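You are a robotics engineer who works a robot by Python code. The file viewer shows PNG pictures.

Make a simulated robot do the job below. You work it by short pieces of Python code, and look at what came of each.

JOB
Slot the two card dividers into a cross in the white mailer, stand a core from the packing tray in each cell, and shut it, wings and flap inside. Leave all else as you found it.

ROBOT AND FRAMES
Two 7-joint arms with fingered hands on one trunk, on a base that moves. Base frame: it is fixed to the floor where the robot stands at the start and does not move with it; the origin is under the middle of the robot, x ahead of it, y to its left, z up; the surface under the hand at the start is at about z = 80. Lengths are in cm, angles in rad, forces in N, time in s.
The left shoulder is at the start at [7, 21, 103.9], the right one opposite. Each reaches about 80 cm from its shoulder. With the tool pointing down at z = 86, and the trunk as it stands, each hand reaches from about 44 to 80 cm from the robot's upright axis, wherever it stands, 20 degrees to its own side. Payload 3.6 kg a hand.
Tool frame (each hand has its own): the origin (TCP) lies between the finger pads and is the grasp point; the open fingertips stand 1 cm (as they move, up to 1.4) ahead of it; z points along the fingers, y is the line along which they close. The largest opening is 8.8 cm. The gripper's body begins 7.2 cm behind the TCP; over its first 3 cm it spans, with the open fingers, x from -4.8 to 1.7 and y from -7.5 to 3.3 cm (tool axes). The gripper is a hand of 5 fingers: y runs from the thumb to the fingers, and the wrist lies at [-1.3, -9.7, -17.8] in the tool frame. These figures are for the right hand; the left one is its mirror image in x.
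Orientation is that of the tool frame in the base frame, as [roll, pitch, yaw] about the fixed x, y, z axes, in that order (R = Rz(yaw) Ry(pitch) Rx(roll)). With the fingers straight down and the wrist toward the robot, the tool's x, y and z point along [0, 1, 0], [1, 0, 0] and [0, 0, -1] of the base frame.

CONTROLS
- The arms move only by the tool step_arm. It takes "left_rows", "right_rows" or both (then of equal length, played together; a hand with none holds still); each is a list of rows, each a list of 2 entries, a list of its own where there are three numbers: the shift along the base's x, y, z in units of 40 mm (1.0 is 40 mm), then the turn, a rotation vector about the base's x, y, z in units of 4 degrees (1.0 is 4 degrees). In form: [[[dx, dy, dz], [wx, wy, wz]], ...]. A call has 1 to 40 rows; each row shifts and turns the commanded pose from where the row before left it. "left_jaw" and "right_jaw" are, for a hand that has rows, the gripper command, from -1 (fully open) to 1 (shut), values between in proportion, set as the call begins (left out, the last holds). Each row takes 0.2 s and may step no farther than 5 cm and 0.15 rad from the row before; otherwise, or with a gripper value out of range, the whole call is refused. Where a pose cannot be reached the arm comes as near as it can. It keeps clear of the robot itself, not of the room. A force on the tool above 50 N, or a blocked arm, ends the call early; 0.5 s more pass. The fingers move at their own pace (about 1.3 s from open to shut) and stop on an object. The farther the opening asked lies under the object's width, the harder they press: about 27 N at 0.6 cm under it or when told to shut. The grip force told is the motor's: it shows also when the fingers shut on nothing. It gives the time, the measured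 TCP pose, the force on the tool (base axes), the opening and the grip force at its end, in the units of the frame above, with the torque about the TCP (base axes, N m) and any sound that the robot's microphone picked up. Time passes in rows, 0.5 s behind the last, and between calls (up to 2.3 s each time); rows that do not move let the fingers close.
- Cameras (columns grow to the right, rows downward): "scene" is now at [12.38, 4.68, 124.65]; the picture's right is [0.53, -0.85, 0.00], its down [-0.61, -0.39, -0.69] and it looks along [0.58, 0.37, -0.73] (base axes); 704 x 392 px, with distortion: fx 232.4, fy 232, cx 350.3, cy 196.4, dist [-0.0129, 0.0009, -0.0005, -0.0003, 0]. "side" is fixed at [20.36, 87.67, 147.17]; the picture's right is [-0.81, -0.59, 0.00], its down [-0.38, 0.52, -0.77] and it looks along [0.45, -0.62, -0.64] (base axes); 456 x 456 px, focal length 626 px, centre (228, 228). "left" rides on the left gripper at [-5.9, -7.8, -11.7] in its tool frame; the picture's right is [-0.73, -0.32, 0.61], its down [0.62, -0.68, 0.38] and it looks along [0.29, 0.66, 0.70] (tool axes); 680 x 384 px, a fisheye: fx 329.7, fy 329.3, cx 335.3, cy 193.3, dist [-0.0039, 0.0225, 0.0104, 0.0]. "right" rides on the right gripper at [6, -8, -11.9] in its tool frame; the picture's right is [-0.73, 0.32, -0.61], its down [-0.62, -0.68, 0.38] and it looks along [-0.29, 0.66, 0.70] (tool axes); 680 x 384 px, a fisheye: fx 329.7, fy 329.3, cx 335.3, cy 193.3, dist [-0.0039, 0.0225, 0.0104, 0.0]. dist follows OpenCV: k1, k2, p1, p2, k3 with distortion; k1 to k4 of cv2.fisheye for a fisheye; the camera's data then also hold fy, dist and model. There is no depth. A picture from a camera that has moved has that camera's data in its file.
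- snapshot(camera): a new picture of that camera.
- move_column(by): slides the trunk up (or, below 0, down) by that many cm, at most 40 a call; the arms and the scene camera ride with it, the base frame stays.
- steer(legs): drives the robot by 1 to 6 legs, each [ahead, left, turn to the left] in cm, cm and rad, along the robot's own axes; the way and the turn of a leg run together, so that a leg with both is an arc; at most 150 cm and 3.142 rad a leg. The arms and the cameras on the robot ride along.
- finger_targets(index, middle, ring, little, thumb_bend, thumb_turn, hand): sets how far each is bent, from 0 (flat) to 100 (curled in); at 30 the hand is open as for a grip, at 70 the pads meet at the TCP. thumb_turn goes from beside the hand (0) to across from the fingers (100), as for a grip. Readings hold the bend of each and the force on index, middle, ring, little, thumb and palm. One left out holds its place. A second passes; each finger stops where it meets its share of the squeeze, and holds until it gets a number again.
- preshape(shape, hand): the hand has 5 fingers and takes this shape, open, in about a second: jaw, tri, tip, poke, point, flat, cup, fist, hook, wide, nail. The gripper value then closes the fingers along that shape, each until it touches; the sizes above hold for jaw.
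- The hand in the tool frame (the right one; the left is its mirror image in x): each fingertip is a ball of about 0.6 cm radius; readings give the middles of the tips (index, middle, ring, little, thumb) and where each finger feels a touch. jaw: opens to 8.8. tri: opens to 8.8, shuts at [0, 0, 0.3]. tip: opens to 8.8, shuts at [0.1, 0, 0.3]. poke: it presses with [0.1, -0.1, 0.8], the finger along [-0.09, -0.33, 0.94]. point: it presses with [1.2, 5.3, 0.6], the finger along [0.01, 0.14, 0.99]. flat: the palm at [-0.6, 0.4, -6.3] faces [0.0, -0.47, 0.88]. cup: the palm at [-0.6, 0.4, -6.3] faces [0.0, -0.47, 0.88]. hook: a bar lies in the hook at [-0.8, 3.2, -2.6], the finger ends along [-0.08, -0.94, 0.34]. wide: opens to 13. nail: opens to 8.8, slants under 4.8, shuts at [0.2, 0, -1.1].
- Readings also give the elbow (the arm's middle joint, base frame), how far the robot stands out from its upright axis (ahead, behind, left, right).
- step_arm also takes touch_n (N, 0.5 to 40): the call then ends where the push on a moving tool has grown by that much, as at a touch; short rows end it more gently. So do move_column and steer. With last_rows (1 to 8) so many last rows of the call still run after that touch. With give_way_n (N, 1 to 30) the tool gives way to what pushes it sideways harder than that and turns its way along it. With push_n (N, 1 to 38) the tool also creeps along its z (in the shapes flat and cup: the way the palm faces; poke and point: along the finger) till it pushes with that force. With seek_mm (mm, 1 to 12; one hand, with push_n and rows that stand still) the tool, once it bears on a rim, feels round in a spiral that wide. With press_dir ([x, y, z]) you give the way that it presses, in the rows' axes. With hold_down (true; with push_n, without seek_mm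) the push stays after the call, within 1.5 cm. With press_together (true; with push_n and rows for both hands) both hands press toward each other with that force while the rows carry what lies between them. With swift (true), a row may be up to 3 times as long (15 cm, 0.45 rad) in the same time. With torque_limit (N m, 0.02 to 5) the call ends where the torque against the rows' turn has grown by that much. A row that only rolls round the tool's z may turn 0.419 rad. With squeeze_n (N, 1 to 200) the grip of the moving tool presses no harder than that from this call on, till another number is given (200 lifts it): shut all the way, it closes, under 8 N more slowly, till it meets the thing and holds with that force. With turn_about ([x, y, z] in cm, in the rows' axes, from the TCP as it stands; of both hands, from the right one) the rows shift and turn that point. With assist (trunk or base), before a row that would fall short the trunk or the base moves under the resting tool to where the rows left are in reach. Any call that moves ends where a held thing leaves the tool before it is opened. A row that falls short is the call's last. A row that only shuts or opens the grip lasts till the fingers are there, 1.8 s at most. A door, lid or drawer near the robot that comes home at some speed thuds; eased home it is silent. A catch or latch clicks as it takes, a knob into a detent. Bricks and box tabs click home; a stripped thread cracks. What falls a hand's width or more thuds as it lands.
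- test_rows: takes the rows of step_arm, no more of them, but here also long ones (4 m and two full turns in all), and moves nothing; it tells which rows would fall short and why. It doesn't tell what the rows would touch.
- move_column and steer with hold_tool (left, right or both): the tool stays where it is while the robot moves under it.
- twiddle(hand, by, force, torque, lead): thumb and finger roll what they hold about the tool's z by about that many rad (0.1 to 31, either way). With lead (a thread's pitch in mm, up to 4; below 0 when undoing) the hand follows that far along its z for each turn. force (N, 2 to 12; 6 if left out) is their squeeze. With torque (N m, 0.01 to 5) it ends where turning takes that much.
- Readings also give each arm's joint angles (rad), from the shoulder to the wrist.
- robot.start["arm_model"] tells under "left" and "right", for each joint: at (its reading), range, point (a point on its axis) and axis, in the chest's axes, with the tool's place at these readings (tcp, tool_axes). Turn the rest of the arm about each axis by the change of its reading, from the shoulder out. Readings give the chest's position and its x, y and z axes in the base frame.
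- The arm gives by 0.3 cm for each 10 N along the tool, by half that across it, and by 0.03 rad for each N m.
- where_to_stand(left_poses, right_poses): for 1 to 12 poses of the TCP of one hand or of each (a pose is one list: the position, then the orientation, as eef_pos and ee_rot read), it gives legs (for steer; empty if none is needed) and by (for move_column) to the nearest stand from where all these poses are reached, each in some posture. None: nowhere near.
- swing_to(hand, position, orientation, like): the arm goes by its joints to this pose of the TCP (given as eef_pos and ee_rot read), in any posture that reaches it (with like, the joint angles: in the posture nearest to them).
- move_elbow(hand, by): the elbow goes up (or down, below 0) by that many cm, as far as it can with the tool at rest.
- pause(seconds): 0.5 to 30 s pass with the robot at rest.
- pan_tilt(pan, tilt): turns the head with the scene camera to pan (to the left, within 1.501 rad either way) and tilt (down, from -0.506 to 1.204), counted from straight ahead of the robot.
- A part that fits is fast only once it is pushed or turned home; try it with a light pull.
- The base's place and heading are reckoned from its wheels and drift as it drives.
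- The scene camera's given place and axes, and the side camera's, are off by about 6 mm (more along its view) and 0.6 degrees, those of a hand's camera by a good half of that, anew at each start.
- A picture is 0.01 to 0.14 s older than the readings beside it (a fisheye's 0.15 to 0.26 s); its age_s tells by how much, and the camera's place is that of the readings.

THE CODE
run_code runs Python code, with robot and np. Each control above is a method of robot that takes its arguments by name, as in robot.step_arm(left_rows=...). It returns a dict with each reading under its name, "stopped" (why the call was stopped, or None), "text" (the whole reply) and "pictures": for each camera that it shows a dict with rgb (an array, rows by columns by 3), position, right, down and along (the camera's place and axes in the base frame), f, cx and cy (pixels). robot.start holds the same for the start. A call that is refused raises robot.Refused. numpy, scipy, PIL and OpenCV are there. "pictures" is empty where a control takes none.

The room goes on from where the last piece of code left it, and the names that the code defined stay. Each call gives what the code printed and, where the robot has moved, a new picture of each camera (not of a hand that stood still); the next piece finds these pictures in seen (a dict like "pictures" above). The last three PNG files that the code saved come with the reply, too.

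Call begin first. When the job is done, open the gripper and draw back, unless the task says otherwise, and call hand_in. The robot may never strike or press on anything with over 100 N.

Request:
begin()

```text
The code runs in /workdir/runs/start0.
clock: 0.0
left_eef_pos: [38.28, 42.1, 97.6]
left_ee_rot: [-3.141, 0.002, 1.571]
left_force: [-0.4, -0.6, -0.1]
left_wrist_torque: [0.0, 0.02, -0.03]
left_opening: 8.78
left_grip_force: 0.0
left_shape: jaw
left_bend: [30.0, 30.0, 30.0, 30.0, 30.0, 97.0]
left_finger forces: [0.0, 0.0, 0.1, 0.1, 0.0, 0.1]
left_fingertips: [[-0.43, 4.88, 0.21], [0.94, 4.96, 0.24], [2.35, 5.01, 0.03], [3.57, 4.77, -1.58], [-0.08, -4.97, 0.1]]
left_joint angles: [0.744, 2.08, -0.593, 2.178, 1.784, -0.915, 0.353]
left_elbow: [-0.35, 48.25, 115.65]
right_eef_pos: [46.65, 7.74, 94.55]
right_ee_rot: [-3.139, -0.001, 1.569]
right_force: [-0.6, -0.6, 0.7]
right_wrist_torque: [-0.01, 0.0, 0.07]
right_opening: 8.77
right_grip_force: 0.1
right_shape: jaw
right_bend: [30.0, 30.0, 30.0, 30.0, 30.0, 97.0]
right_finger forces: [0.1, 0.1, 0.0, 0.0, 0.0, 0.0]
right_fingertips: [[0.45, 4.93, 0.21], [-0.87, 5.04, 0.26], [-2.26, 4.97, -0.03], [-3.59, 4.85, -1.62], [-0.09, -5.0, 0.08]]
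right_joint angles: [2.042, 0.14, -1.759, 1.817, 1.349, -1.41, 1.716]
right_elbow: [34.79, -22.56, 117.36]
trunk travel left (down, up): [-57.5, 36.5]
robot x, y, heading: [0.13, 0.25, 0.001]
stands out: [53.1, 26.7, 55.9, 28.1]
chest position: [0.17, 0.16, 103.92]
chest axes: [[1.0, 0.0, -0.0019], [0.0, 1.0, -0.0017], [0.0019, 0.0017, 1.0]]
head pan, tilt: [0.56, 0.81]
at 0 s; pictures: scene, right, left, side
```

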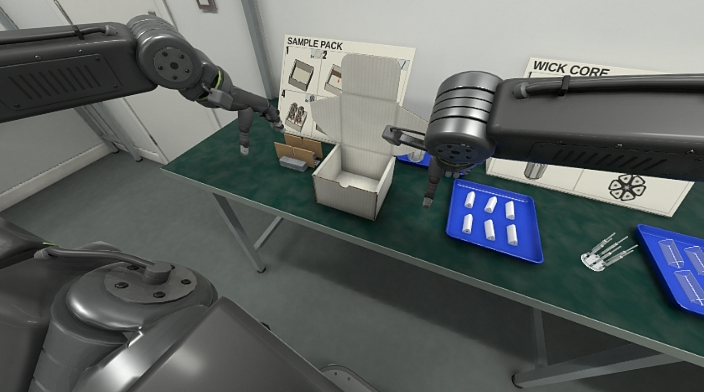

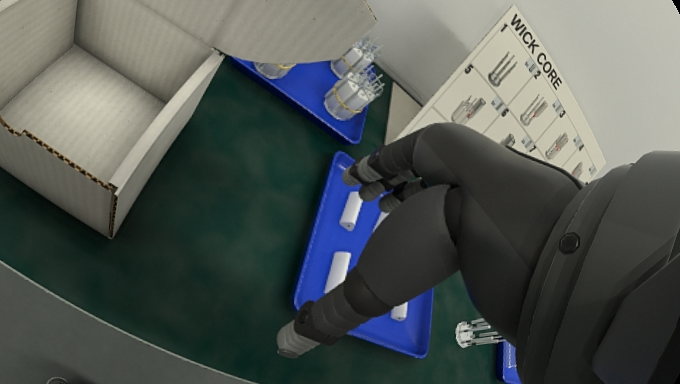

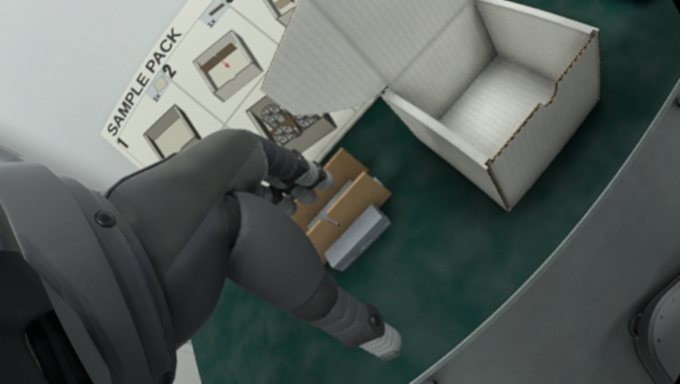

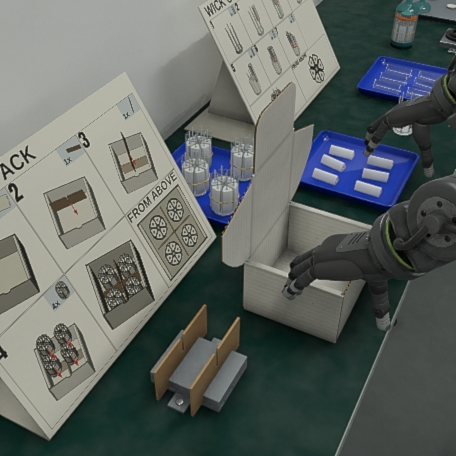

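```python
import cv2, json, os
from PIL import Image
print(robot.start.keys())
for k,v in robot.start['pictures'].items():
    print(k, {a:(b if a!='rgb' else b.shape) for a,b in v.items()})
print(robot.start['arm_model'])
def up(p, name, box=None, s=3):
    im=p['rgb'] if isinstance(p,dict) else p
    if box: im=im[box[1]:box[3], box[0]:box[2]]
    im=cv2.resize(im,None,fx=s,fy=s,interpolation=cv2.INTER_CUBIC)
    Image.fromarray(im).save(name)
P=robot.start['pictures']
up(P['side'],'a.png',s=3)
up(P['scene'],'b.png',(240,20,560,280),4)
up(P['left'],'c.png',s=2)
```

```text
dict_keys(['stopped', 'text', 'clock', 'left_eef_pos', 'left_ee_rot', 'left_force', 'left_wrist_torque', 'left_opening', 'left_grip_force', 'left_shape', 'left_bend', 'left_finger forces', 'left_fingertips', 'left_joint angles', 'left_elbow', 'right_eef_pos', 'right_ee_rot', 'right_force', 'right_wrist_torque', 'right_opening', 'right_grip_force', 'right_shape', 'right_bend', 'right_finger forces', 'right_fingertips', 'right_joint angles', 'right_elbow', 'trunk travel left (down, up)', 'robot x, y, heading', 'stands out', 'chest position', 'chest axes', 'head pan, tilt', 'pictures', 'arm_model'])
scene {'position': array([ 12.38,   4.68, 124.65]), 'right': array([ 5.315e-01, -8.471e-01,  4.000e-04]), 'down': array([-0.6143, -0.3858, -0.6883]), 'along': array([ 0.5832,  0.3655, -0.7254]), 'f': 232.4, 'cx': 350.3, 'cy': 196.4, 'fy': 232.0, 'dist': array([-0.0129,  0.0009, -0.0005, -0.0003,  0.    ]), 'model': 'radial', 'age_s': 0.034, 'rgb': (392, 704, 3)}
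right {'position': array([ 38.68,  13.74, 106.44]), 'right': array([ 0.322 , -0.7266,  0.6071]), 'down': array([-0.6838, -0.6219, -0.3816]), 'along': array([ 0.6548, -0.2923, -0.697 ]), 'f': 329.7, 'cx': 335.3, 'cy': 193.3, 'fy': 329.3, 'dist': array([-0.0039,  0.0225,  0.0104,  0.    ]), 'model': 'fisheye', 'age_s': 0.249, 'rgb': (384, 680, 3)}
left {'position': array([ 30.49,  36.  , 109.09]), 'right': array([-0.3227, -0.7266, -0.6066]), 'down': array([-0.6819,  0.6229, -0.3834]), 'along': array([ 0.6564,  0.29  , -0.6965]), 'f': 329.7, 'cx': 335.3, 'cy': 193.3, 'fy': 329.3, 'dist': array([-0.0039,  0.0225,  0.0104,  0.    ]), 'model': 'fisheye', 'age_s': 0.201, 'rgb': (384, 680, 3)}
side {'position': array([ 20.36,  87.67, 147.17]), 'right': array([-0.8064, -0.5914,  0.    ]), 'down': array([-0.3782,  0.5156, -0.7689]), 'along': array([ 0.4547, -0.62  , -0.6394]), 'f': 626.4, 'cx': 228.0, 'cy': 228.0, 'age_s': 0.018, 'rgb': (456, 456, 3)}
{'left': {'at': [0.74351, 2.08043, -0.59394, 2.178, 1.78303, -0.9142, 0.35308], 'range': [[-1.15192, 2.96706], [-0.40143, 2.56563], [-2.56563, 2.56563], [0.03491, 2.51327], [-2.86234, 2.86234], [-1.41372, 1.41372], [-3.00197, 3.00197]], 'point': [[6.8, 14.06, 0.05], [6.8, 20.85, 0.06], [3.76, 28.88, 3.38], [-0.61, 48.41, 11.7], [9.11, 48.39, 12.54], [28.15, 42.97, 11.79], [31.47, 42.98, 7.41]], 'axis': [[0.0, -1.0, -0.0017], [0.7348, -0.0012, 0.6783], [0.3309, -0.8723, -0.36], [0.0795, 0.4059, -0.9105], [-0.961, 0.2738, 0.0381], [-0.2755, -0.9379, -0.2108], [-0.6041, -0.0016, 0.7969]], 'slides': [False, False, False, False, False, False, False], 'tcp': [37.88, 41.75, -5.97], 'tool_axes': [[0.0, 1.0, 0.002], [1.0, 0.0, 0.0028], [0.0028, 0.002, -1.0]]}, 'right': {'at': [2.04238, 0.1391, -1.75859, 1.81741, 1.34896, -1.41075, 1.71496], 'range':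 [[-1.15192, 2.96706], [-0.40143, 2.56563], [-2.56563, 2.56563], [0.03491, 2.51327], [-2.86234, 2.86234], [-1.41372, 1.41372], [-3.00197, 3.00197]], 'point': [[6.8, -14.41, 0.0], [6.8, -21.21, -0.01], [14.91, -22.49, 4.15], [34.44, -22.65, 13.54], [36.94, -13.24, 12.79], [36.64, 6.12, 8.64], [39.96, 6.13, 4.26]], 'axis': [[0.0, -1.0, -0.0017], [0.456, 0.0015, -0.89], [0.8814, -0.1395, 0.4514], [-0.4249, 0.1834, 0.8864], [-0.0149, 0.9777, -0.2094], [0.7894, 0.1401, 0.5977], [0.6035, 0.0013, -0.7974]], 'slides': [False, False, False, False, False, False, False], 'tcp': [46.37, 7.42, -9.12], 'tool_axes': [[0.0021, 1.0, 0.0032], [1.0, -0.0021, 0.0021], [0.0021, 0.0032, -1.0]]}}
at 0 s; pictures: a.png, b.png, c.png
```

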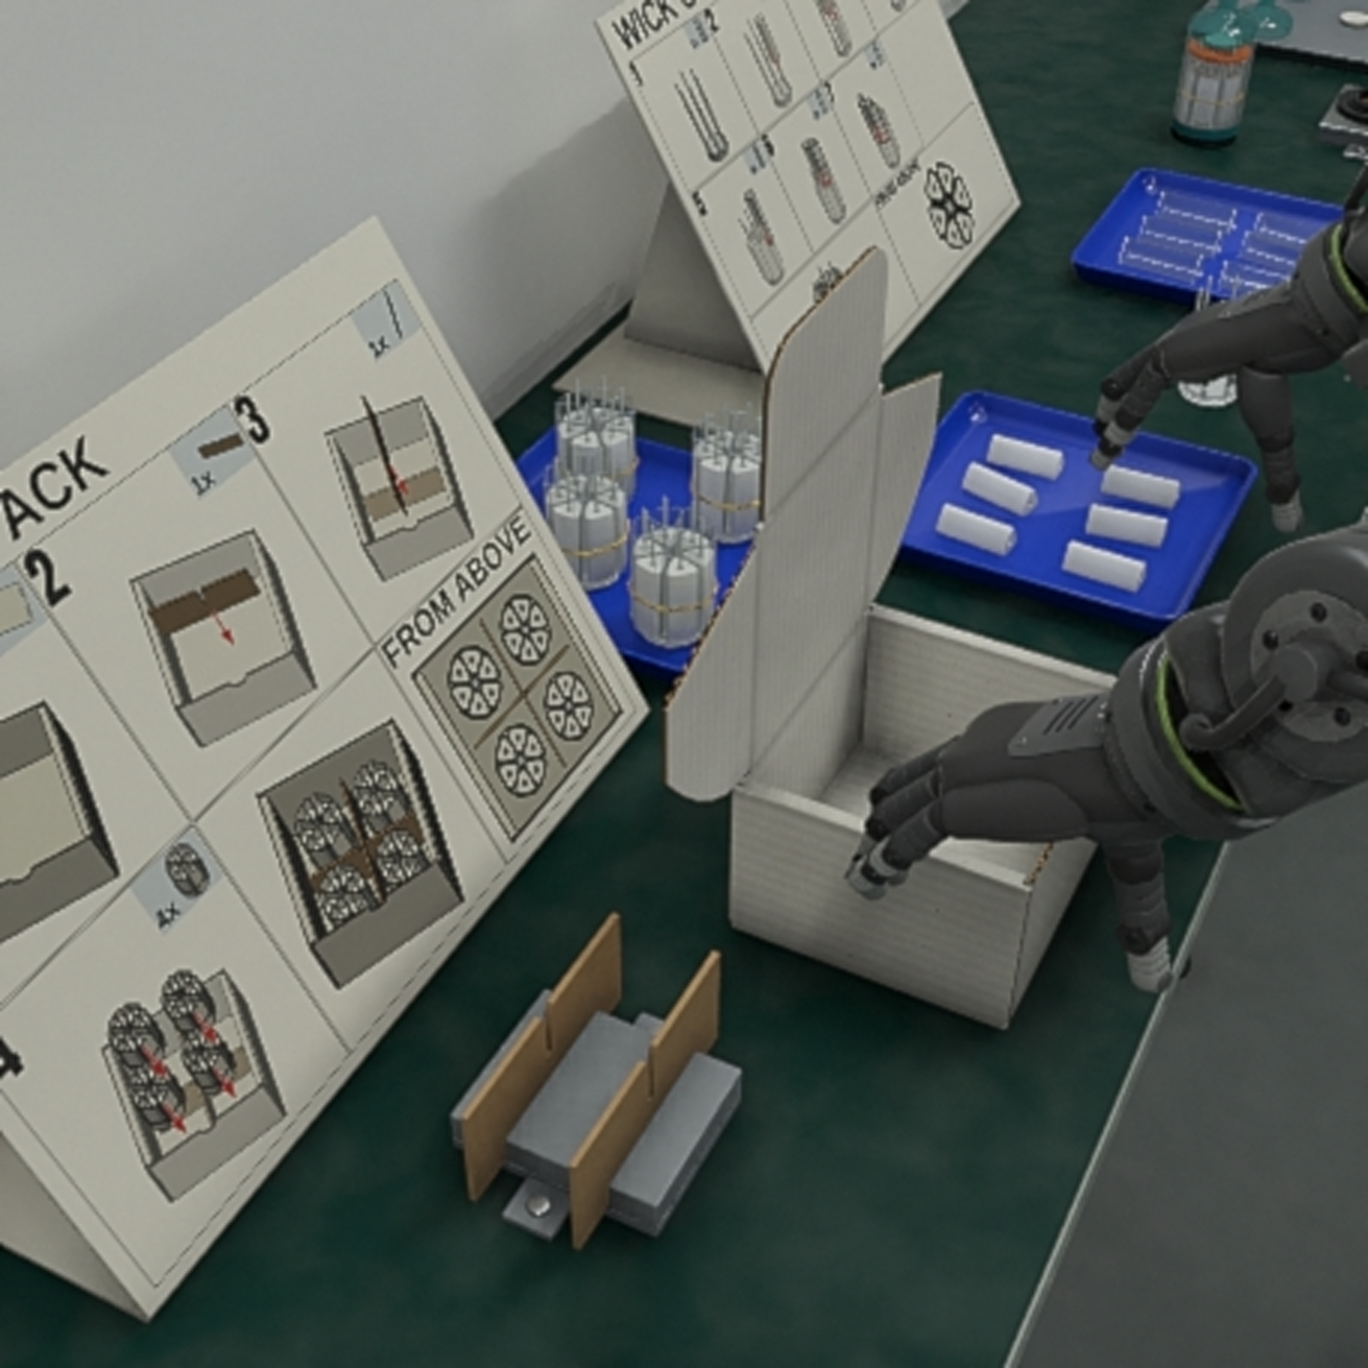

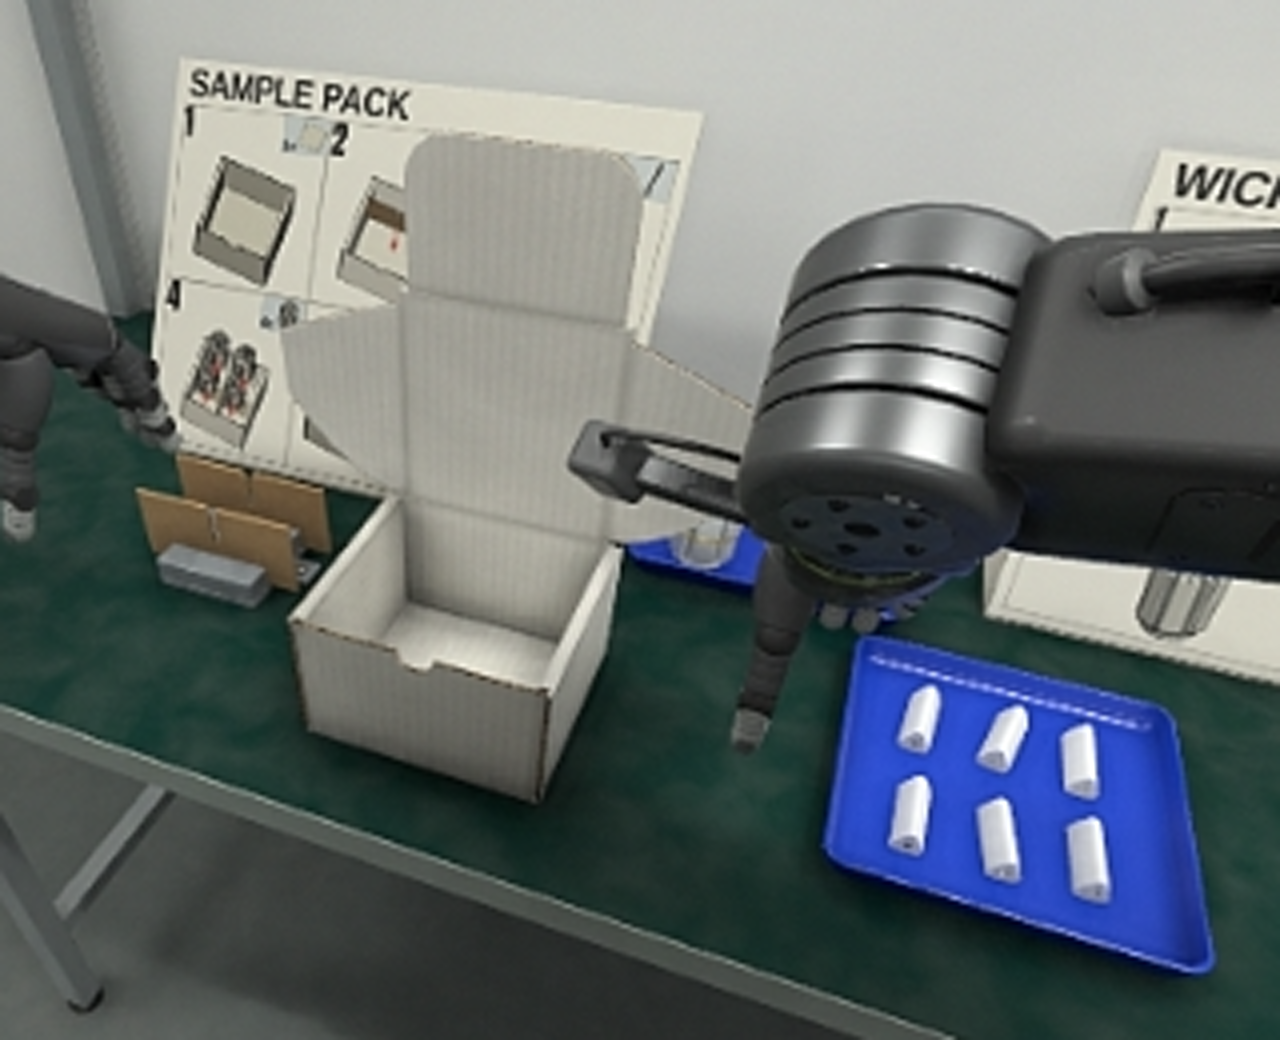

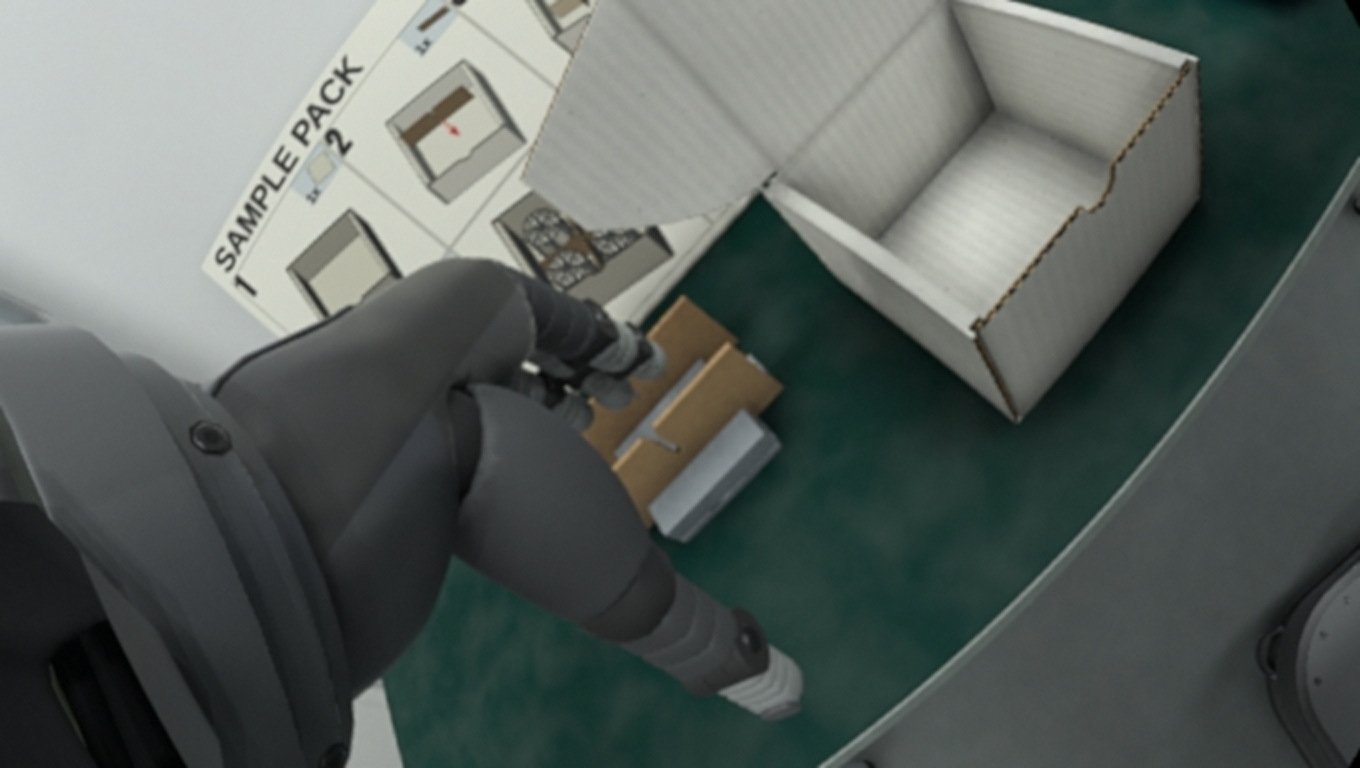

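```python
from scipy.spatial.transform import Rotation as Rot
np.set_printoptions(precision=2,suppress=True)
def Kof(p): return np.array([[p['f'],0,p['cx']],[0,p.get('fy',p['f']),p['cy']],[0,0,1.]])
def Rof(p): return np.array([p['right'],p['down'],p['along']],float)
def ray(p,uv):
    K=Kof(p); pts=np.array([[uv]],float)
    m=p.get('model')
    if m=='fisheye':
        x=(uv[0]-p['cx'])/p['f']; y=(uv[1]-p['cy'])/p['fy']; td=np.hypot(x,y); k=p['dist']; t=td
        for i in range(20):
            t=td/(1+k[0]*t**2+k[1]*t**4+k[2]*t**6+k[3]*t**8)
        d=np.array([x/td*np.sin(t),y/td*np.sin(t),np.cos(t)]) if td>1e-9 else np.array([0,0,1.])
    else:
        n=cv2.undistortPoints(pts,K,np.array(p.get('dist',np.zeros(5)),float))[0,0]
        d=np.array([n[0],n[1],1.])
    d=Rof(p).T@d
    return np.array(p['position'],float), d/np.linalg.norm(d)
def proj(p,X):
    X=np.atleast_2d(np.array(X,float)); c=(X-p['position'])@Rof(p).T
    if p.get('model')=='fisheye':
        r=np.hypot(c[:,0],c[:,1]); t=np.arctan2(r,c[:,2]); k=p['dist']
        td=t*(1+k[0]*t**2+k[1]*t**4+k[2]*t**6+k[3]*t**8)
        return np.stack([p['f']*td*c[:,0]/r+p['cx'],p['fy']*td*c[:,1]/r+p['cy']],1)
    return cv2.projectPoints(c,np.zeros(3),np.zeros(3),Kof(p),np.array(p.get('dist',np.zeros(5)),float))[0][:,0]
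def tri(*obs):
    A=np.zeros((3,3));b=np.zeros(3);rs=[]
    for p,uv in obs:
        o,d=ray(p,uv);M=np.eye(3)-np.outer(d,d);A+=M;b+=M@o;rs.append((o,M))
    X=np.linalg.solve(A,b)
    return X,np.array([np.linalg.norm(M@(X-o)) for o,M in rs])
def onz(p,uv,z):
    o,d=ray(p,uv); return o+d*(z-o[2])/d[2]
def onplane(p,uv,p0,n):
    o,d=ray(p,uv); n=np.array(n,float); return o+d*((np.array(p0)-o)@n)/(d@n)
S=lambda x,y:(P['side'],((x+.5)/3-.5,(y+.5)/3-.5))
C=lambda x,y:(P['scene'],((x+.5)/4-.5+240,(y+.5)/4-.5+20))
L=lambda x,y:(P['left'],((x+.5)/2-.5,(y+.5)/2-.5))
Rr=lambda x,y:(P['right'],(x,y))
print('box FL bottom',tri(S(1007,1027),C(308,730),L(1018,421)))
print('box FL top',tri(S(1030,884),C(292,620),L(976,328)))
print('box FR top',tri(C(549,692),L(1194,60),Rr(114,190)))
print('box FR bot',tri(C(538,803),L(1200,197),Rr(111,238)))
print('box BL top',tri(S(733,788),C(388,497),L(765,187)))
print('box BR top',tri(S(873,604),C(620,547),Rr(222,54)))
print('lid TL',tri(S(760,525),C(405,295)))
print('lid TR',tri(S(882,390),C(630,330)))
print('wing L tip',tri(S(667,708),C(280,325),L(524,178)))
print('div1 top L',tri(S(574,1163),C(137,489)))
print('div1 top R',tri(S(717,953),C(291,527),L(730,345)))
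print('div2 top L',tri(S(466,1117),C(177,455)))
print('div2 top R',tri(S(616,914),C(326,489),L(683,296)))
for q in [(579,1247),(474,1199)]: print(onz(*S(*q),80))
for q in [(672,545),(585,492),(597,425),(727,445)]: print(onz(*S(*q),86))
```

```text
box FL bottom (array([41.94, 33.45, 79.98]), array([0.22, 0.03, 0.24]))
box FL top (array([41.91, 33.39, 89.34]), array([0.19, 0.09, 0.15]))
box FR top (array([44.94, 18.31, 88.73]), array([0.28, 0.18, 0.21]))
box FR bot (array([44.88, 18.14, 79.38]), array([0.14, 0.08, 0.16]))
box BL top (array([55.49, 35.83, 89.06]), array([0.15, 0.2 , 0.29]))
box BR top (array([58.07, 20.26, 89.27]), array([0.39, 0.28, 0.22]))
lid TL (array([ 55.65,  34.38, 102.8 ]), array([0.12, 0.12]))
lid TR (array([ 57.6 ,  21.78, 102.8 ]), array([0.43, 0.43]))
wing L tip (array([54.29, 42.52, 99.12]), array([0.09, 0.62, 0.61]))
div1 top L (array([49.93, 54.62, 86.37]), array([0., 0.]))
div1 top R (array([52.06, 42.08, 86.05]), array([0.16, 0.34, 0.27]))
div2 top L (array([54.86, 55.39, 86.33]), array([0.07, 0.07]))
div2 top R (array([57.06, 42.86, 86.06]), array([0.18, 0.37, 0.25]))
[50.27 54.26 80.  ]
[55.28 55.06 80.  ]
[71.69 18.91 86.  ]
[78.91 17.65 86.  ]
[82.88 11.51 86.  ]
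[75.18  8.66 86.  ]
at 0 s; pictures: none, as the robot has not moved
```

```python
import time
last=dict(robot.start)
def upd(r):
    global last
    for k,v in r.items():
        if k!='pictures': last[k]=v
    return r
def pos(h): return np.array(last[h+'_eef_pos'],float)
def rot(h): return Rot.from_euler('xyz',last[h+'_ee_rot'])
def brief(r,hs=('left','right')):
    print('t',r.get('clock'),'stopped:',r.get('stopped'))
    for h in hs:
        print(' ',h,'p',r[h+'_eef_pos'],'rpy',r[h+'_ee_rot'],'F',r[h+'_force'],'T',r[h+'_wrist_torque'],'open',r[h+'_opening'],'gf',r[h+'_grip_force'],'ff',r[h+'_finger forces'])
    known=set(robot.start.keys())
    for k in r:
        if k not in known: print('  +',k,r[k])
for q in [(162,168),(400,247),(700,362)]: print('edge',onz(P['scene'],q,80))
for q in [(1227,843),(1005,1367)]: print('edge',onz(*S(*q),80))
for q in [(148,1320),(650,708)]: print('sign1',onz(*S(*q),80))
for q in [(555,385),(625,335)]: print('sign2 foot',onz(*S(*q),80))
for q in [(985,617),(1280,683)]: print('sign2',onz(*C(*q),80))
print('sign1 top R',tri(S(374,216),C(703,113)))
print('sign2 top L',tri(S(597,18),C(1160,150),Rr(514,4)))
r=robot.snapshot(camera='scene'); print(r['text']); print(r.keys())
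```

```text
edge [28.04 81.61 80.  ]
edge [41.08  9.77 80.  ]
edge [ 46.99 -40.11  80.  ]
edge [38.52 16.38 80.  ]
edge [33.53 48.65 80.  ]
sign1 [61.99 67.   80.  ]
sign1 [68.51 25.28 80.  ]
sign2 foot [94.58  1.68 80.  ]
sign2 foot [94.93 -6.7  80.  ]
sign2 [77.14 -1.67 80.  ]
sign2 [ 80.75 -20.31  80.  ]
sign1 top R (array([ 82.73,  28.21, 106.69]), array([0.37, 0.37]))
sign2 top L (array([ 90.42,   1.09, 106.54]), array([0.3 , 0.6 , 0.33]))
taken
dict_keys(['stopped', 'text', 'taken', 'pictures'])
at 0 s; pictures: none, as the robot has not moved
```

```python
from scipy.optimize import least_squares
AM=robot.start['arm_model']
def fk(h,q,full=False):
    m=AM[h];R=np.eye(3);t=np.zeros(3);pts=[]
    for i in range(7):
        a=np.array(m['axis'][i]);a=a/np.linalg.norm(a);p=np.array(m['point'][i])
        pts.append(R@p+t)
        Ri=Rot.from_rotvec(a*(q[i]-m['at'][i])).as_matrix()
        t=R@(p-Ri@p)+t;R=R@Ri
    T=np.array(m['tool_axes']).T
    return (R@np.array(m['tcp'])+t,R@T,pts) if full else (R@np.array(m['tcp'])+t,R@T)
def chest():
    return np.array(last['chest position']),np.array(last['chest axes']).T
def ik(h,p,Rm,q0=None,ch=None,w=0.02):
    c,A=ch if ch else chest()
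    if isinstance(Rm,Rot): Rm=Rm.as_matrix()
    pl=A.T@(np.array(p)-c);Rl=A.T@Rm
    rg=np.array(AM[h]['range']); q0=np.clip(np.array(last[h+'_joint angles'] if q0 is None else q0),rg[:,0]+.021,rg[:,1]-.021)
    def f(q):
        x,R=fk(h,q); return np.r_[x-pl,20*Rot.from_matrix(R@Rl.T).as_rotvec(),w*(q-q0)]
    s=least_squares(f,q0,bounds=(rg[:,0]+.02,rg[:,1]-.02),max_nfev=60)
    return s.x,np.linalg.norm(s.fun[:6])
def margin(h,q):
    rg=np.array(AM[h]['range']);return np.minimum(q-rg[:,0],rg[:,1]-q).min()
def Rzy(z,y):
    z=np.array(z,float);z/=np.linalg.norm(z);y=np.array(y,float);y-=z*(y@z);y/=np.linalg.norm(y)
    return Rot.from_matrix(np.array([np.cross(y,z),y,z]).T)
def down(yawdeg=0):
    a=np.radians(yawdeg);return Rzy([0,0,-1],[np.cos(a),np.sin(a),0])
def mkrows(p0,R0,p1,R1,n=None,v=2.0,w=0.1):
    d=np.array(p1,float)-p0; rv=(R1*R0.inv()).as_rotvec()
    if n is None: n=int(max(1,np.ceil(np.linalg.norm(d)/v),np.ceil(np.linalg.norm(rv)/w)))
    return [[(d/n/4).tolist(),(np.degrees(rv)/n/4).tolist()] for i in range(n)]
Z=[[0,0,0],[0,0,0]]
def go(h,p=None,R=None,d=None,v=2.0,w=0.1,jaw=None,show=True,hold=0,**kw):
    p0,R0=pos(h),rot(h)
    p1=p0+np.array(d) if d is not None else (p0 if p is None else np.array(p,float))
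    R1=R0 if R is None else R
    rows=mkrows(p0,R0,p1,R1,v=v,w=w)+[Z]*hold
    while rows:
        a={h+'_rows':rows[:40]}
        if jaw is not None: a[h+'_jaw']=jaw
        r=upd(robot.step_arm(**a,**kw)); rows=rows[40:]
        if r['stopped']: break
    if show: brief(r,(h,))
    return r
def test(h,p,R):
    r=robot.test_rows(**{h+'_rows':mkrows(pos(h),rot(h),p,R,v=3,w=.12)[:40]}); print(r['text']); return r
def snap(c): return robot.snapshot(camera=c)['pictures'][c]
for h in ('left','right'):
    x,R=fk(h,last[h+'_joint angles']);c,A=chest();print(c+A@x,pos(h))
r=go('right',d=[0,0,12])
print(r['text'])
```

```text
[38.04 41.87 97.84] [38.28 42.1  97.6 ]
[46.56  7.54 94.69] [46.65  7.74 94.55]
t 2.5 stopped: None
  right p [46.64, 7.64, 106.73] rpy [-3.139, 0.001, 1.569] F [-0.2, 1.1, 0.0] T [0.02, 0.0, -0.01] open 8.75 gf 0.0 ff [0.1, 0.0, 0.0, 0.0, 0.1, 0.0]
  + right joints allow a turn about the tool's z of [0.698, -1.92]
clock: 2.5
left_eef_pos: [38.29, 42.14, 97.61]
left_ee_rot: [-3.141, 0.002, 1.571]
left_force: [0.3, 0.2, 0.1]
left_wrist_torque: [-0.02, -0.01, 0.01]
left_opening: 8.78
left_grip_force: 0.2
left_shape: jaw
left_bend: [30.0, 30.0, 30.0, 30.0, 30.0, 97.0]
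left_finger forces: [0.0, 0.0, 0.0, 0.0, 0.1, 0.1]
left_fingertips: [[-0.43, 4.88, 0.21], [0.94, 4.96, 0.24], [2.35, 5.01, 0.03], [3.57, 4.77, -1.58], [-0.08, -4.97, 0.1]]
left_joint angles: [0.742, 2.079, -0.592, 2.175, 1.785, -0.916, 0.351]
left_elbow: [-0.22, 48.64, 115.53]
right_eef_pos: [46.64, 7.64, 106.73]
right_ee_rot: [-3.139, 0.001, 1.569]
right_force: [-0.2, 1.1, 0.0]
right_wrist_torque: [0.02, 0.0, -0.01]
right_opening: 8.75
right_grip_force: 0.0
right_shape: jaw
right_bend: [30.0, 30.0, 30.0, 30.0, 30.0, 97.0]
right_finger forces: [0.1, 0.0, 0.0, 0.0, 0.1, 0.0]
right_fingertips: [[0.45, 4.93, 0.21], [-0.87, 5.04, 0.26], [-2.26, 4.97, -0.03], [-3.59, 4.85, -1.62], [-0.09, -5.0, 0.08]]
right_joint angles: [2.468, 0.096, -1.901, 1.623, 1.817, -1.264, 1.449]
right_elbow: [26.97, -20.94, 127.42]
right joints allow a turn about the tool's z of: [0.698, -1.92]
trunk travel left (down, up): [-57.5, 36.5]
robot x, y, heading: [0.13, 0.25, 0.001]
stands out: [53.1, 26.7, 55.9, 27.4]
chest position: [0.14, 0.15, 103.92]
chest axes: [[1.0, 0.0, -0.0017], [0.0, 1.0, -0.0016], [0.0017, 0.0016, 1.0]]
head pan, tilt: [0.56, 0.81]
at 2 s; pictures: scene, right, side
```

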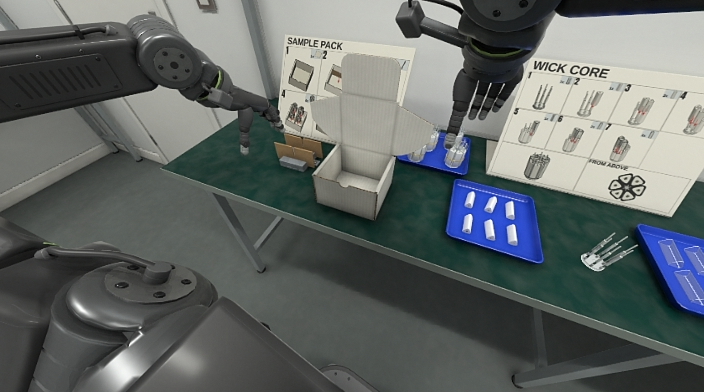

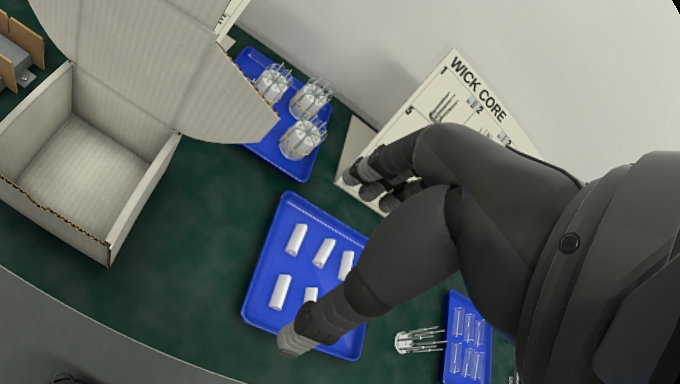

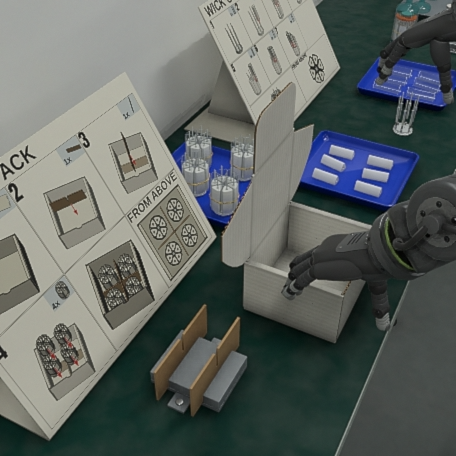

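```python
r=upd(robot.move_column(by=12)); brief(r)
r=upd(robot.steer(legs=[[0,0,0.1745],[4,20,0]])); brief(r)
print(r['robot x, y, heading'],r['chest position'],r['stands out'])
r=upd(robot.pan_tilt(pan=0.0,tilt=0.85))
```

```text
t 4.6 stopped: None
  left p [38.32, 41.99, 109.55] rpy [-3.139, 0.004, 1.571] F [0.2, 0.1, 0.0] T [-0.03, -0.05, 0.01] open 8.78 gf 0.1 ff [0.0, 0.1, 0.0, 0.0, 0.0, 0.1]
  right p [46.78, 7.58, 118.56] rpy [-3.138, 0.001, 1.569] F [0.6, 0.0, 0.5] T [0.0, -0.01, 0.02] open 8.75 gf 0.1 ff [0.1, 0.1, 0.0, 0.0, 0.0, 0.0]
t 7.7 stopped: None
  left p [30.9, 68.57, 109.62] rpy [-3.139, 0.002, 1.744] F [0.1, 0.9, -0.2] T [0.0, 0.0, 0.03] open 8.78 gf 0.1 ff [0.0, 0.0, 0.0, 0.0, 0.1, 0.1]
  right p [45.21, 36.08, 118.78] rpy [-3.139, -0.001, 1.742] F [0.7, 0.7, 0.2] T [0.01, 0.01, 0.03] open 8.75 gf 0.1 ff [0.0, 0.0, 0.0, 0.0, 0.0, 0.1]
[0.2, 20.57, 0.169] [0.6, 20.75, 115.83] [53.1, 26.7, 55.8, 27.5]
at 9 s; pictures: scene, right, left, side
```

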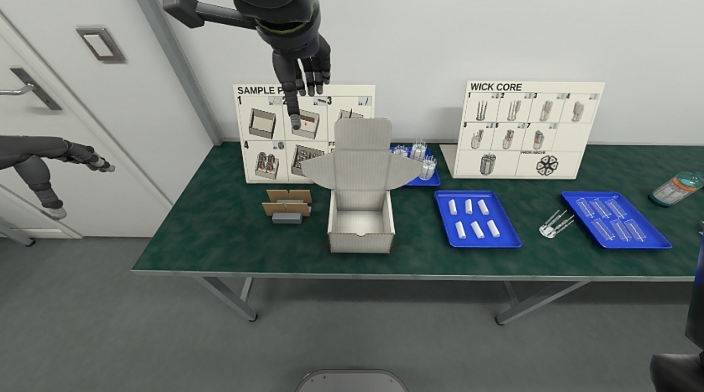

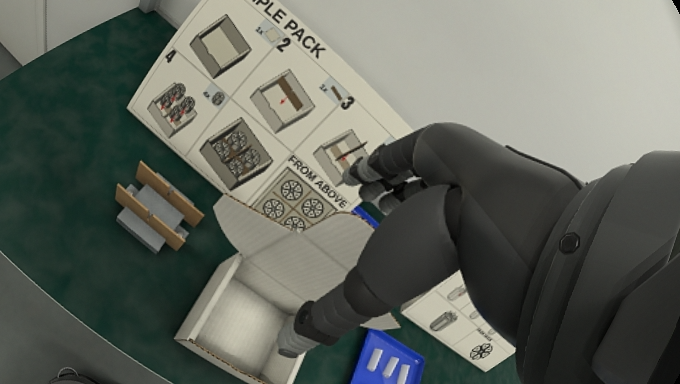

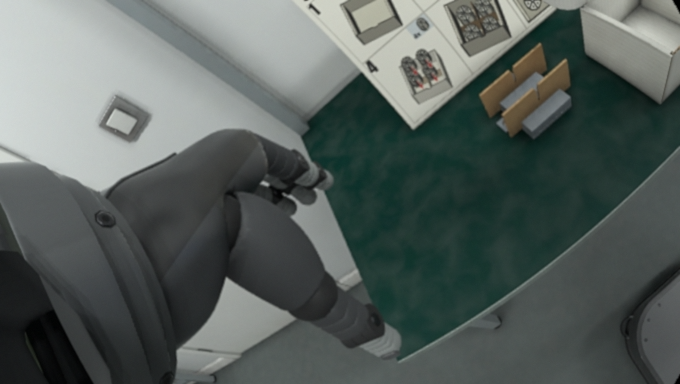

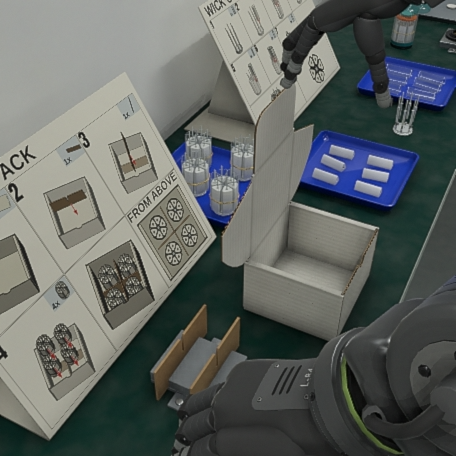

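```python
TH=np.radians(10);U=np.array([np.cos(TH),np.sin(TH),0]);V=np.array([-np.sin(TH),np.cos(TH),0]);W=np.array([0,0,1.])
def T(u,v,z): return u*U+v*V+z*W
def iT(p): p=np.array(p);return np.stack([p@U,p@V,p@W],-1)
def RT(z,y): return Rzy(T(*z),T(*y))
def dn(yaw=0): return down(10+yaw)
LOG={}
def keep(name,cams=('left','right','side','scene')):
    LOG[name]={'pics':{c:snap(c) for c in cams},'st':{k:v for k,v in last.items() if k!='pictures'}}
    return LOG[name]['pics']
print(iT(pos('left')),iT(pos('right')),iT(last['chest position']))
keep('v0')
for h,p in [('left',T(53,50,91)),('right',T(62,-3,100))]:
    q,e=ik(h,p,dn());print(q,e,margin(h,q))
go('right',T(52,-3,116),dn())
go('right',T(66,-5,99),dn())
go('left',T(52,51,100),dn())
go('left',T(54,51,90),dn())
A=keep('v1')
up(A['left'],'a.png',(340,0,680,300),4);up(A['right'],'b.png',(100,30,440,330),4)
```

```text
[ 42.29  62.2  109.54] [ 50.71  27.72 118.73] [  4.29  20.32 115.92]
[ 0.71  1.24 -0.83  2.11  0.84 -1.17  0.86] 5.346925933796849e-05 0.2480545912566421
[ 2.08  0.87 -2.19  1.82  1.25 -0.91  1.09] 0.0006591282358329148 0.3787054120066129
t 13.1 stopped: None
  right p [51.75, 5.99, 115.99] rpy [-3.138, -0.001, 1.742] F [0.0, 0.1, 1.0] T [0.0, 0.02, -0.04] open 8.75 gf 0.0 ff [0.0, 0.1, 0.0, 0.0, 0.1, 0.0]
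  + right joints allow a turn about the tool's z of [1.047, -1.571]
t 16.0 stopped: None
  right p [66.08, 6.54, 99.03] rpy [3.141, 0.002, 1.753] F [1.0, 0.3, -0.1] T [0.02, 0.0, 0.01] open 8.75 gf 0.1 ff [0.0, 0.1, 0.0, 0.0, 0.0, 0.0]
  + right joints allow a turn about the tool's z of [1.396, -1.571]
t 19.1 stopped: None
  left p [42.16, 59.29, 100.08] rpy [3.14, 0.001, 1.75] F [0.2, 0.1, -0.6] T [-0.03, 0.01, 0.02] open 8.78 gf 0.1 ff [0.1, 0.0, 0.0, 0.1, 0.0, 0.1]
  + left joints allow a turn about the tool's z of [2.094, -1.396]
t 20.8 stopped: None
  left p [44.13, 59.44, 89.95] rpy [-3.14, -0.001, 1.739] F [0.2, -0.6, -0.4] T [0.0, 0.03, 0.04] open 8.78 gf 0.0 ff [0.0, 0.0, 0.0, 0.1, 0.1, 0.0]
  + left joints allow a turn about the tool's z of [0.349, -1.571]
at 21 s; pictures: scene, right, left, side, a.png, b.png
```

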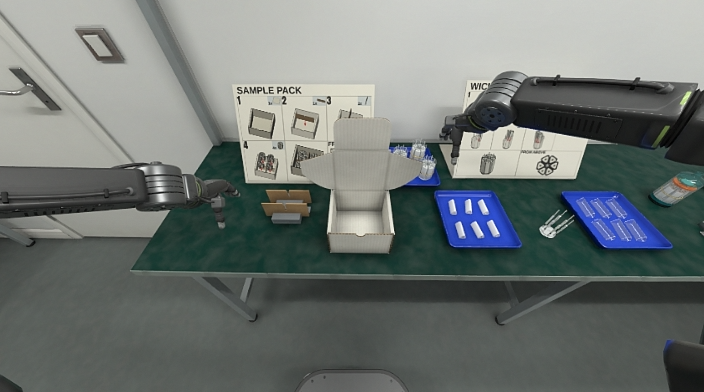

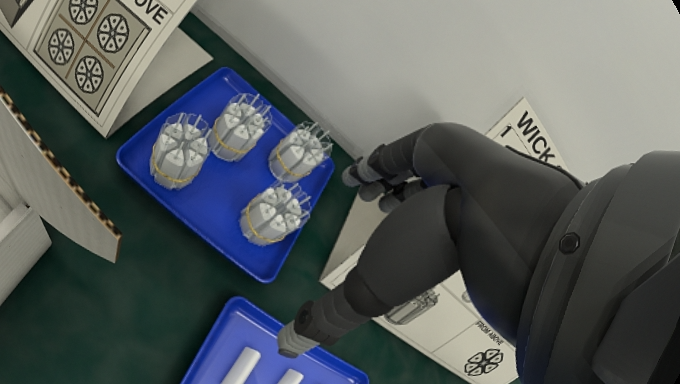

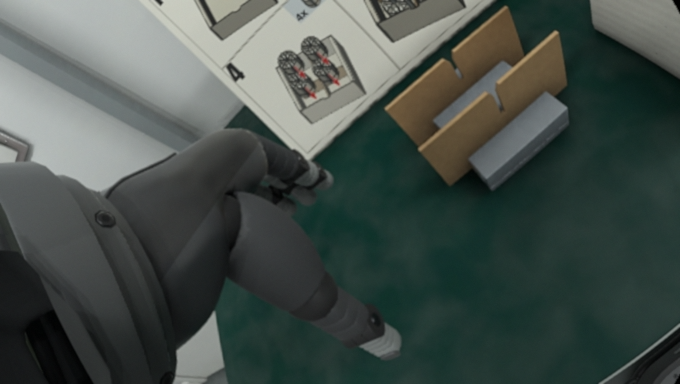

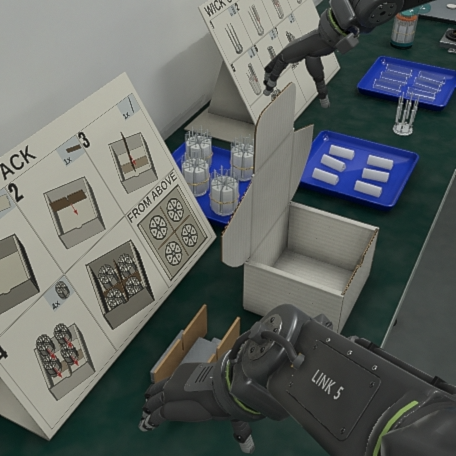

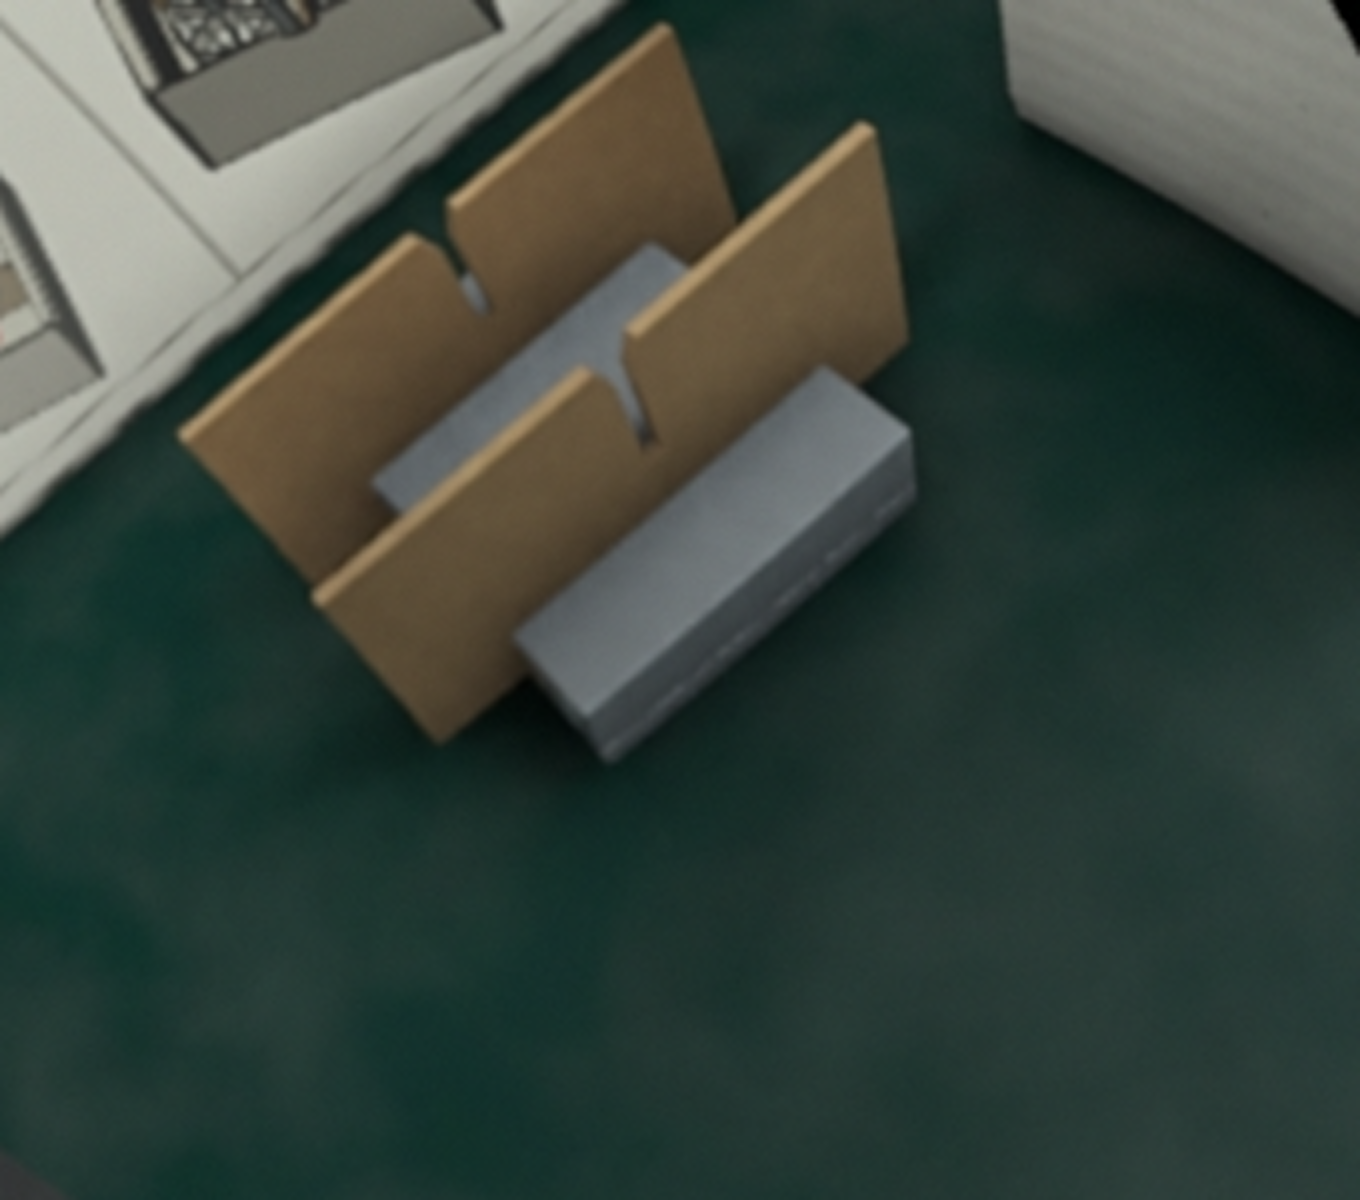

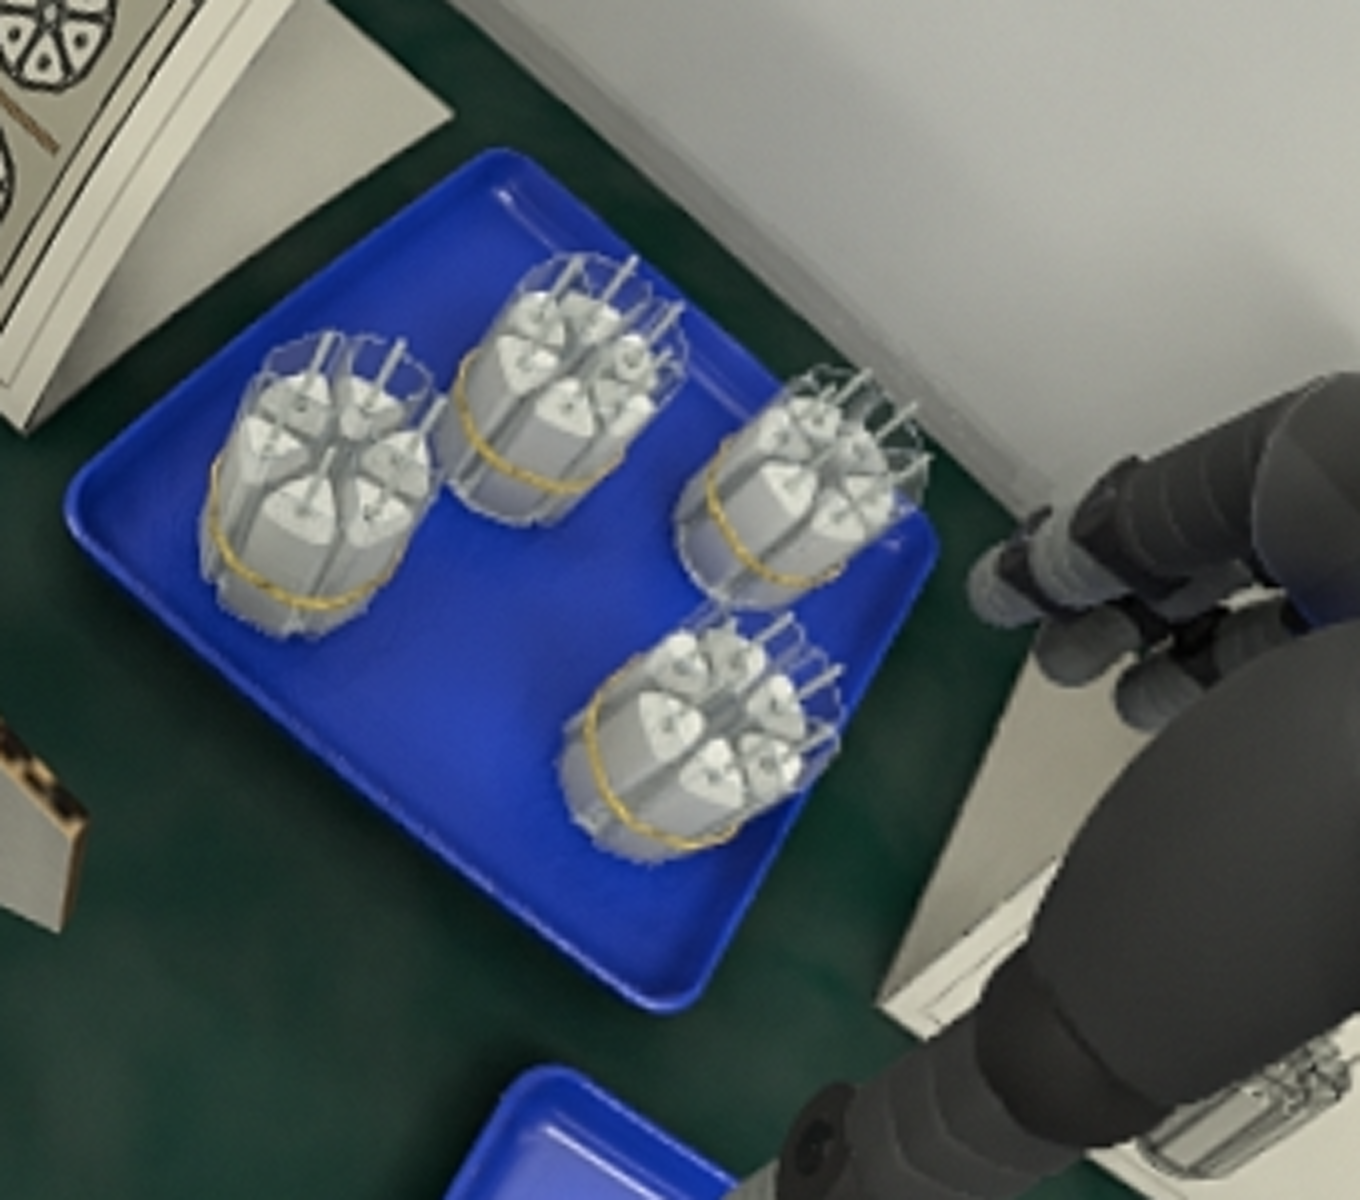

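```python
for p,y in [(T(58,50,94),-45),(T(66,48,92),-90)]:
    q,e=ik('left',p,dn(y));print(q,e,margin('left',q))
go('left',T(54,51,94),dn())
go('left',T(59,51,93),dn(-45))
A=keep('v2')
go('left',T(64,47,93),dn(-90))
B=keep('v3')
up(A['left'],'a.png',(340,0,680,300),4);up(B['left'],'b.png',(340,40,680,340),4)
up(LOG['v0']['pics']['right'],'c.png',(90,130,330,384),5)
```

```text
[-0.97  2.11  0.61  1.68  2.26 -0.54 -0.64] 0.00047098217166147247 0.1790082654580909
[-1.13  2.55  0.42  1.14  0.    0.97  1.25] 3.9800583185257223 0.020000000000036655
t 21.9 stopped: None
  left p [44.39, 59.46, 93.9] rpy [-3.137, -0.001, 1.749] F [0.3, -0.6, -0.6] T [0.0, 0.0, 0.0] open 8.78 gf 0.0 ff [0.0, 0.0, 0.0, 0.0, 0.0, 0.0]
  + left joints allow a turn about the tool's z of [0.349, -1.396]
t 24.0 stopped: None
  left p [49.32, 60.75, 93.04] rpy [3.132, -0.002, 0.96] F [-0.2, -0.7, -0.1] T [0.02, 0.02, -0.02] open 8.78 gf 0.1 ff [0.0, 0.0, 0.0, 0.0, 0.1, 0.0]
  + left joints allow a turn about the tool's z of [0.698, -0.349]
t 25.7 stopped: None
  left p [52.47, 58.68, 93.31] rpy [-3.139, -0.007, 0.476] F [-0.9, -0.5, -0.7] T [-0.03, 0.0, -0.01] open 8.78 gf 0.0 ff [0.0, 0.0, 0.0, 0.0, 0.0, 0.0]
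  + left hand out of reach, approached as far as the arm can row 6 (row 6: joint 1, 5 at its end (1 is at the shoulder); short by 0.7 cm and 0.087 rad)
  + left joints allow a turn about the tool's z of [0.0, -0.873]
at 26 s; pictures: scene, left, side, a.png, b.png, c.png
```

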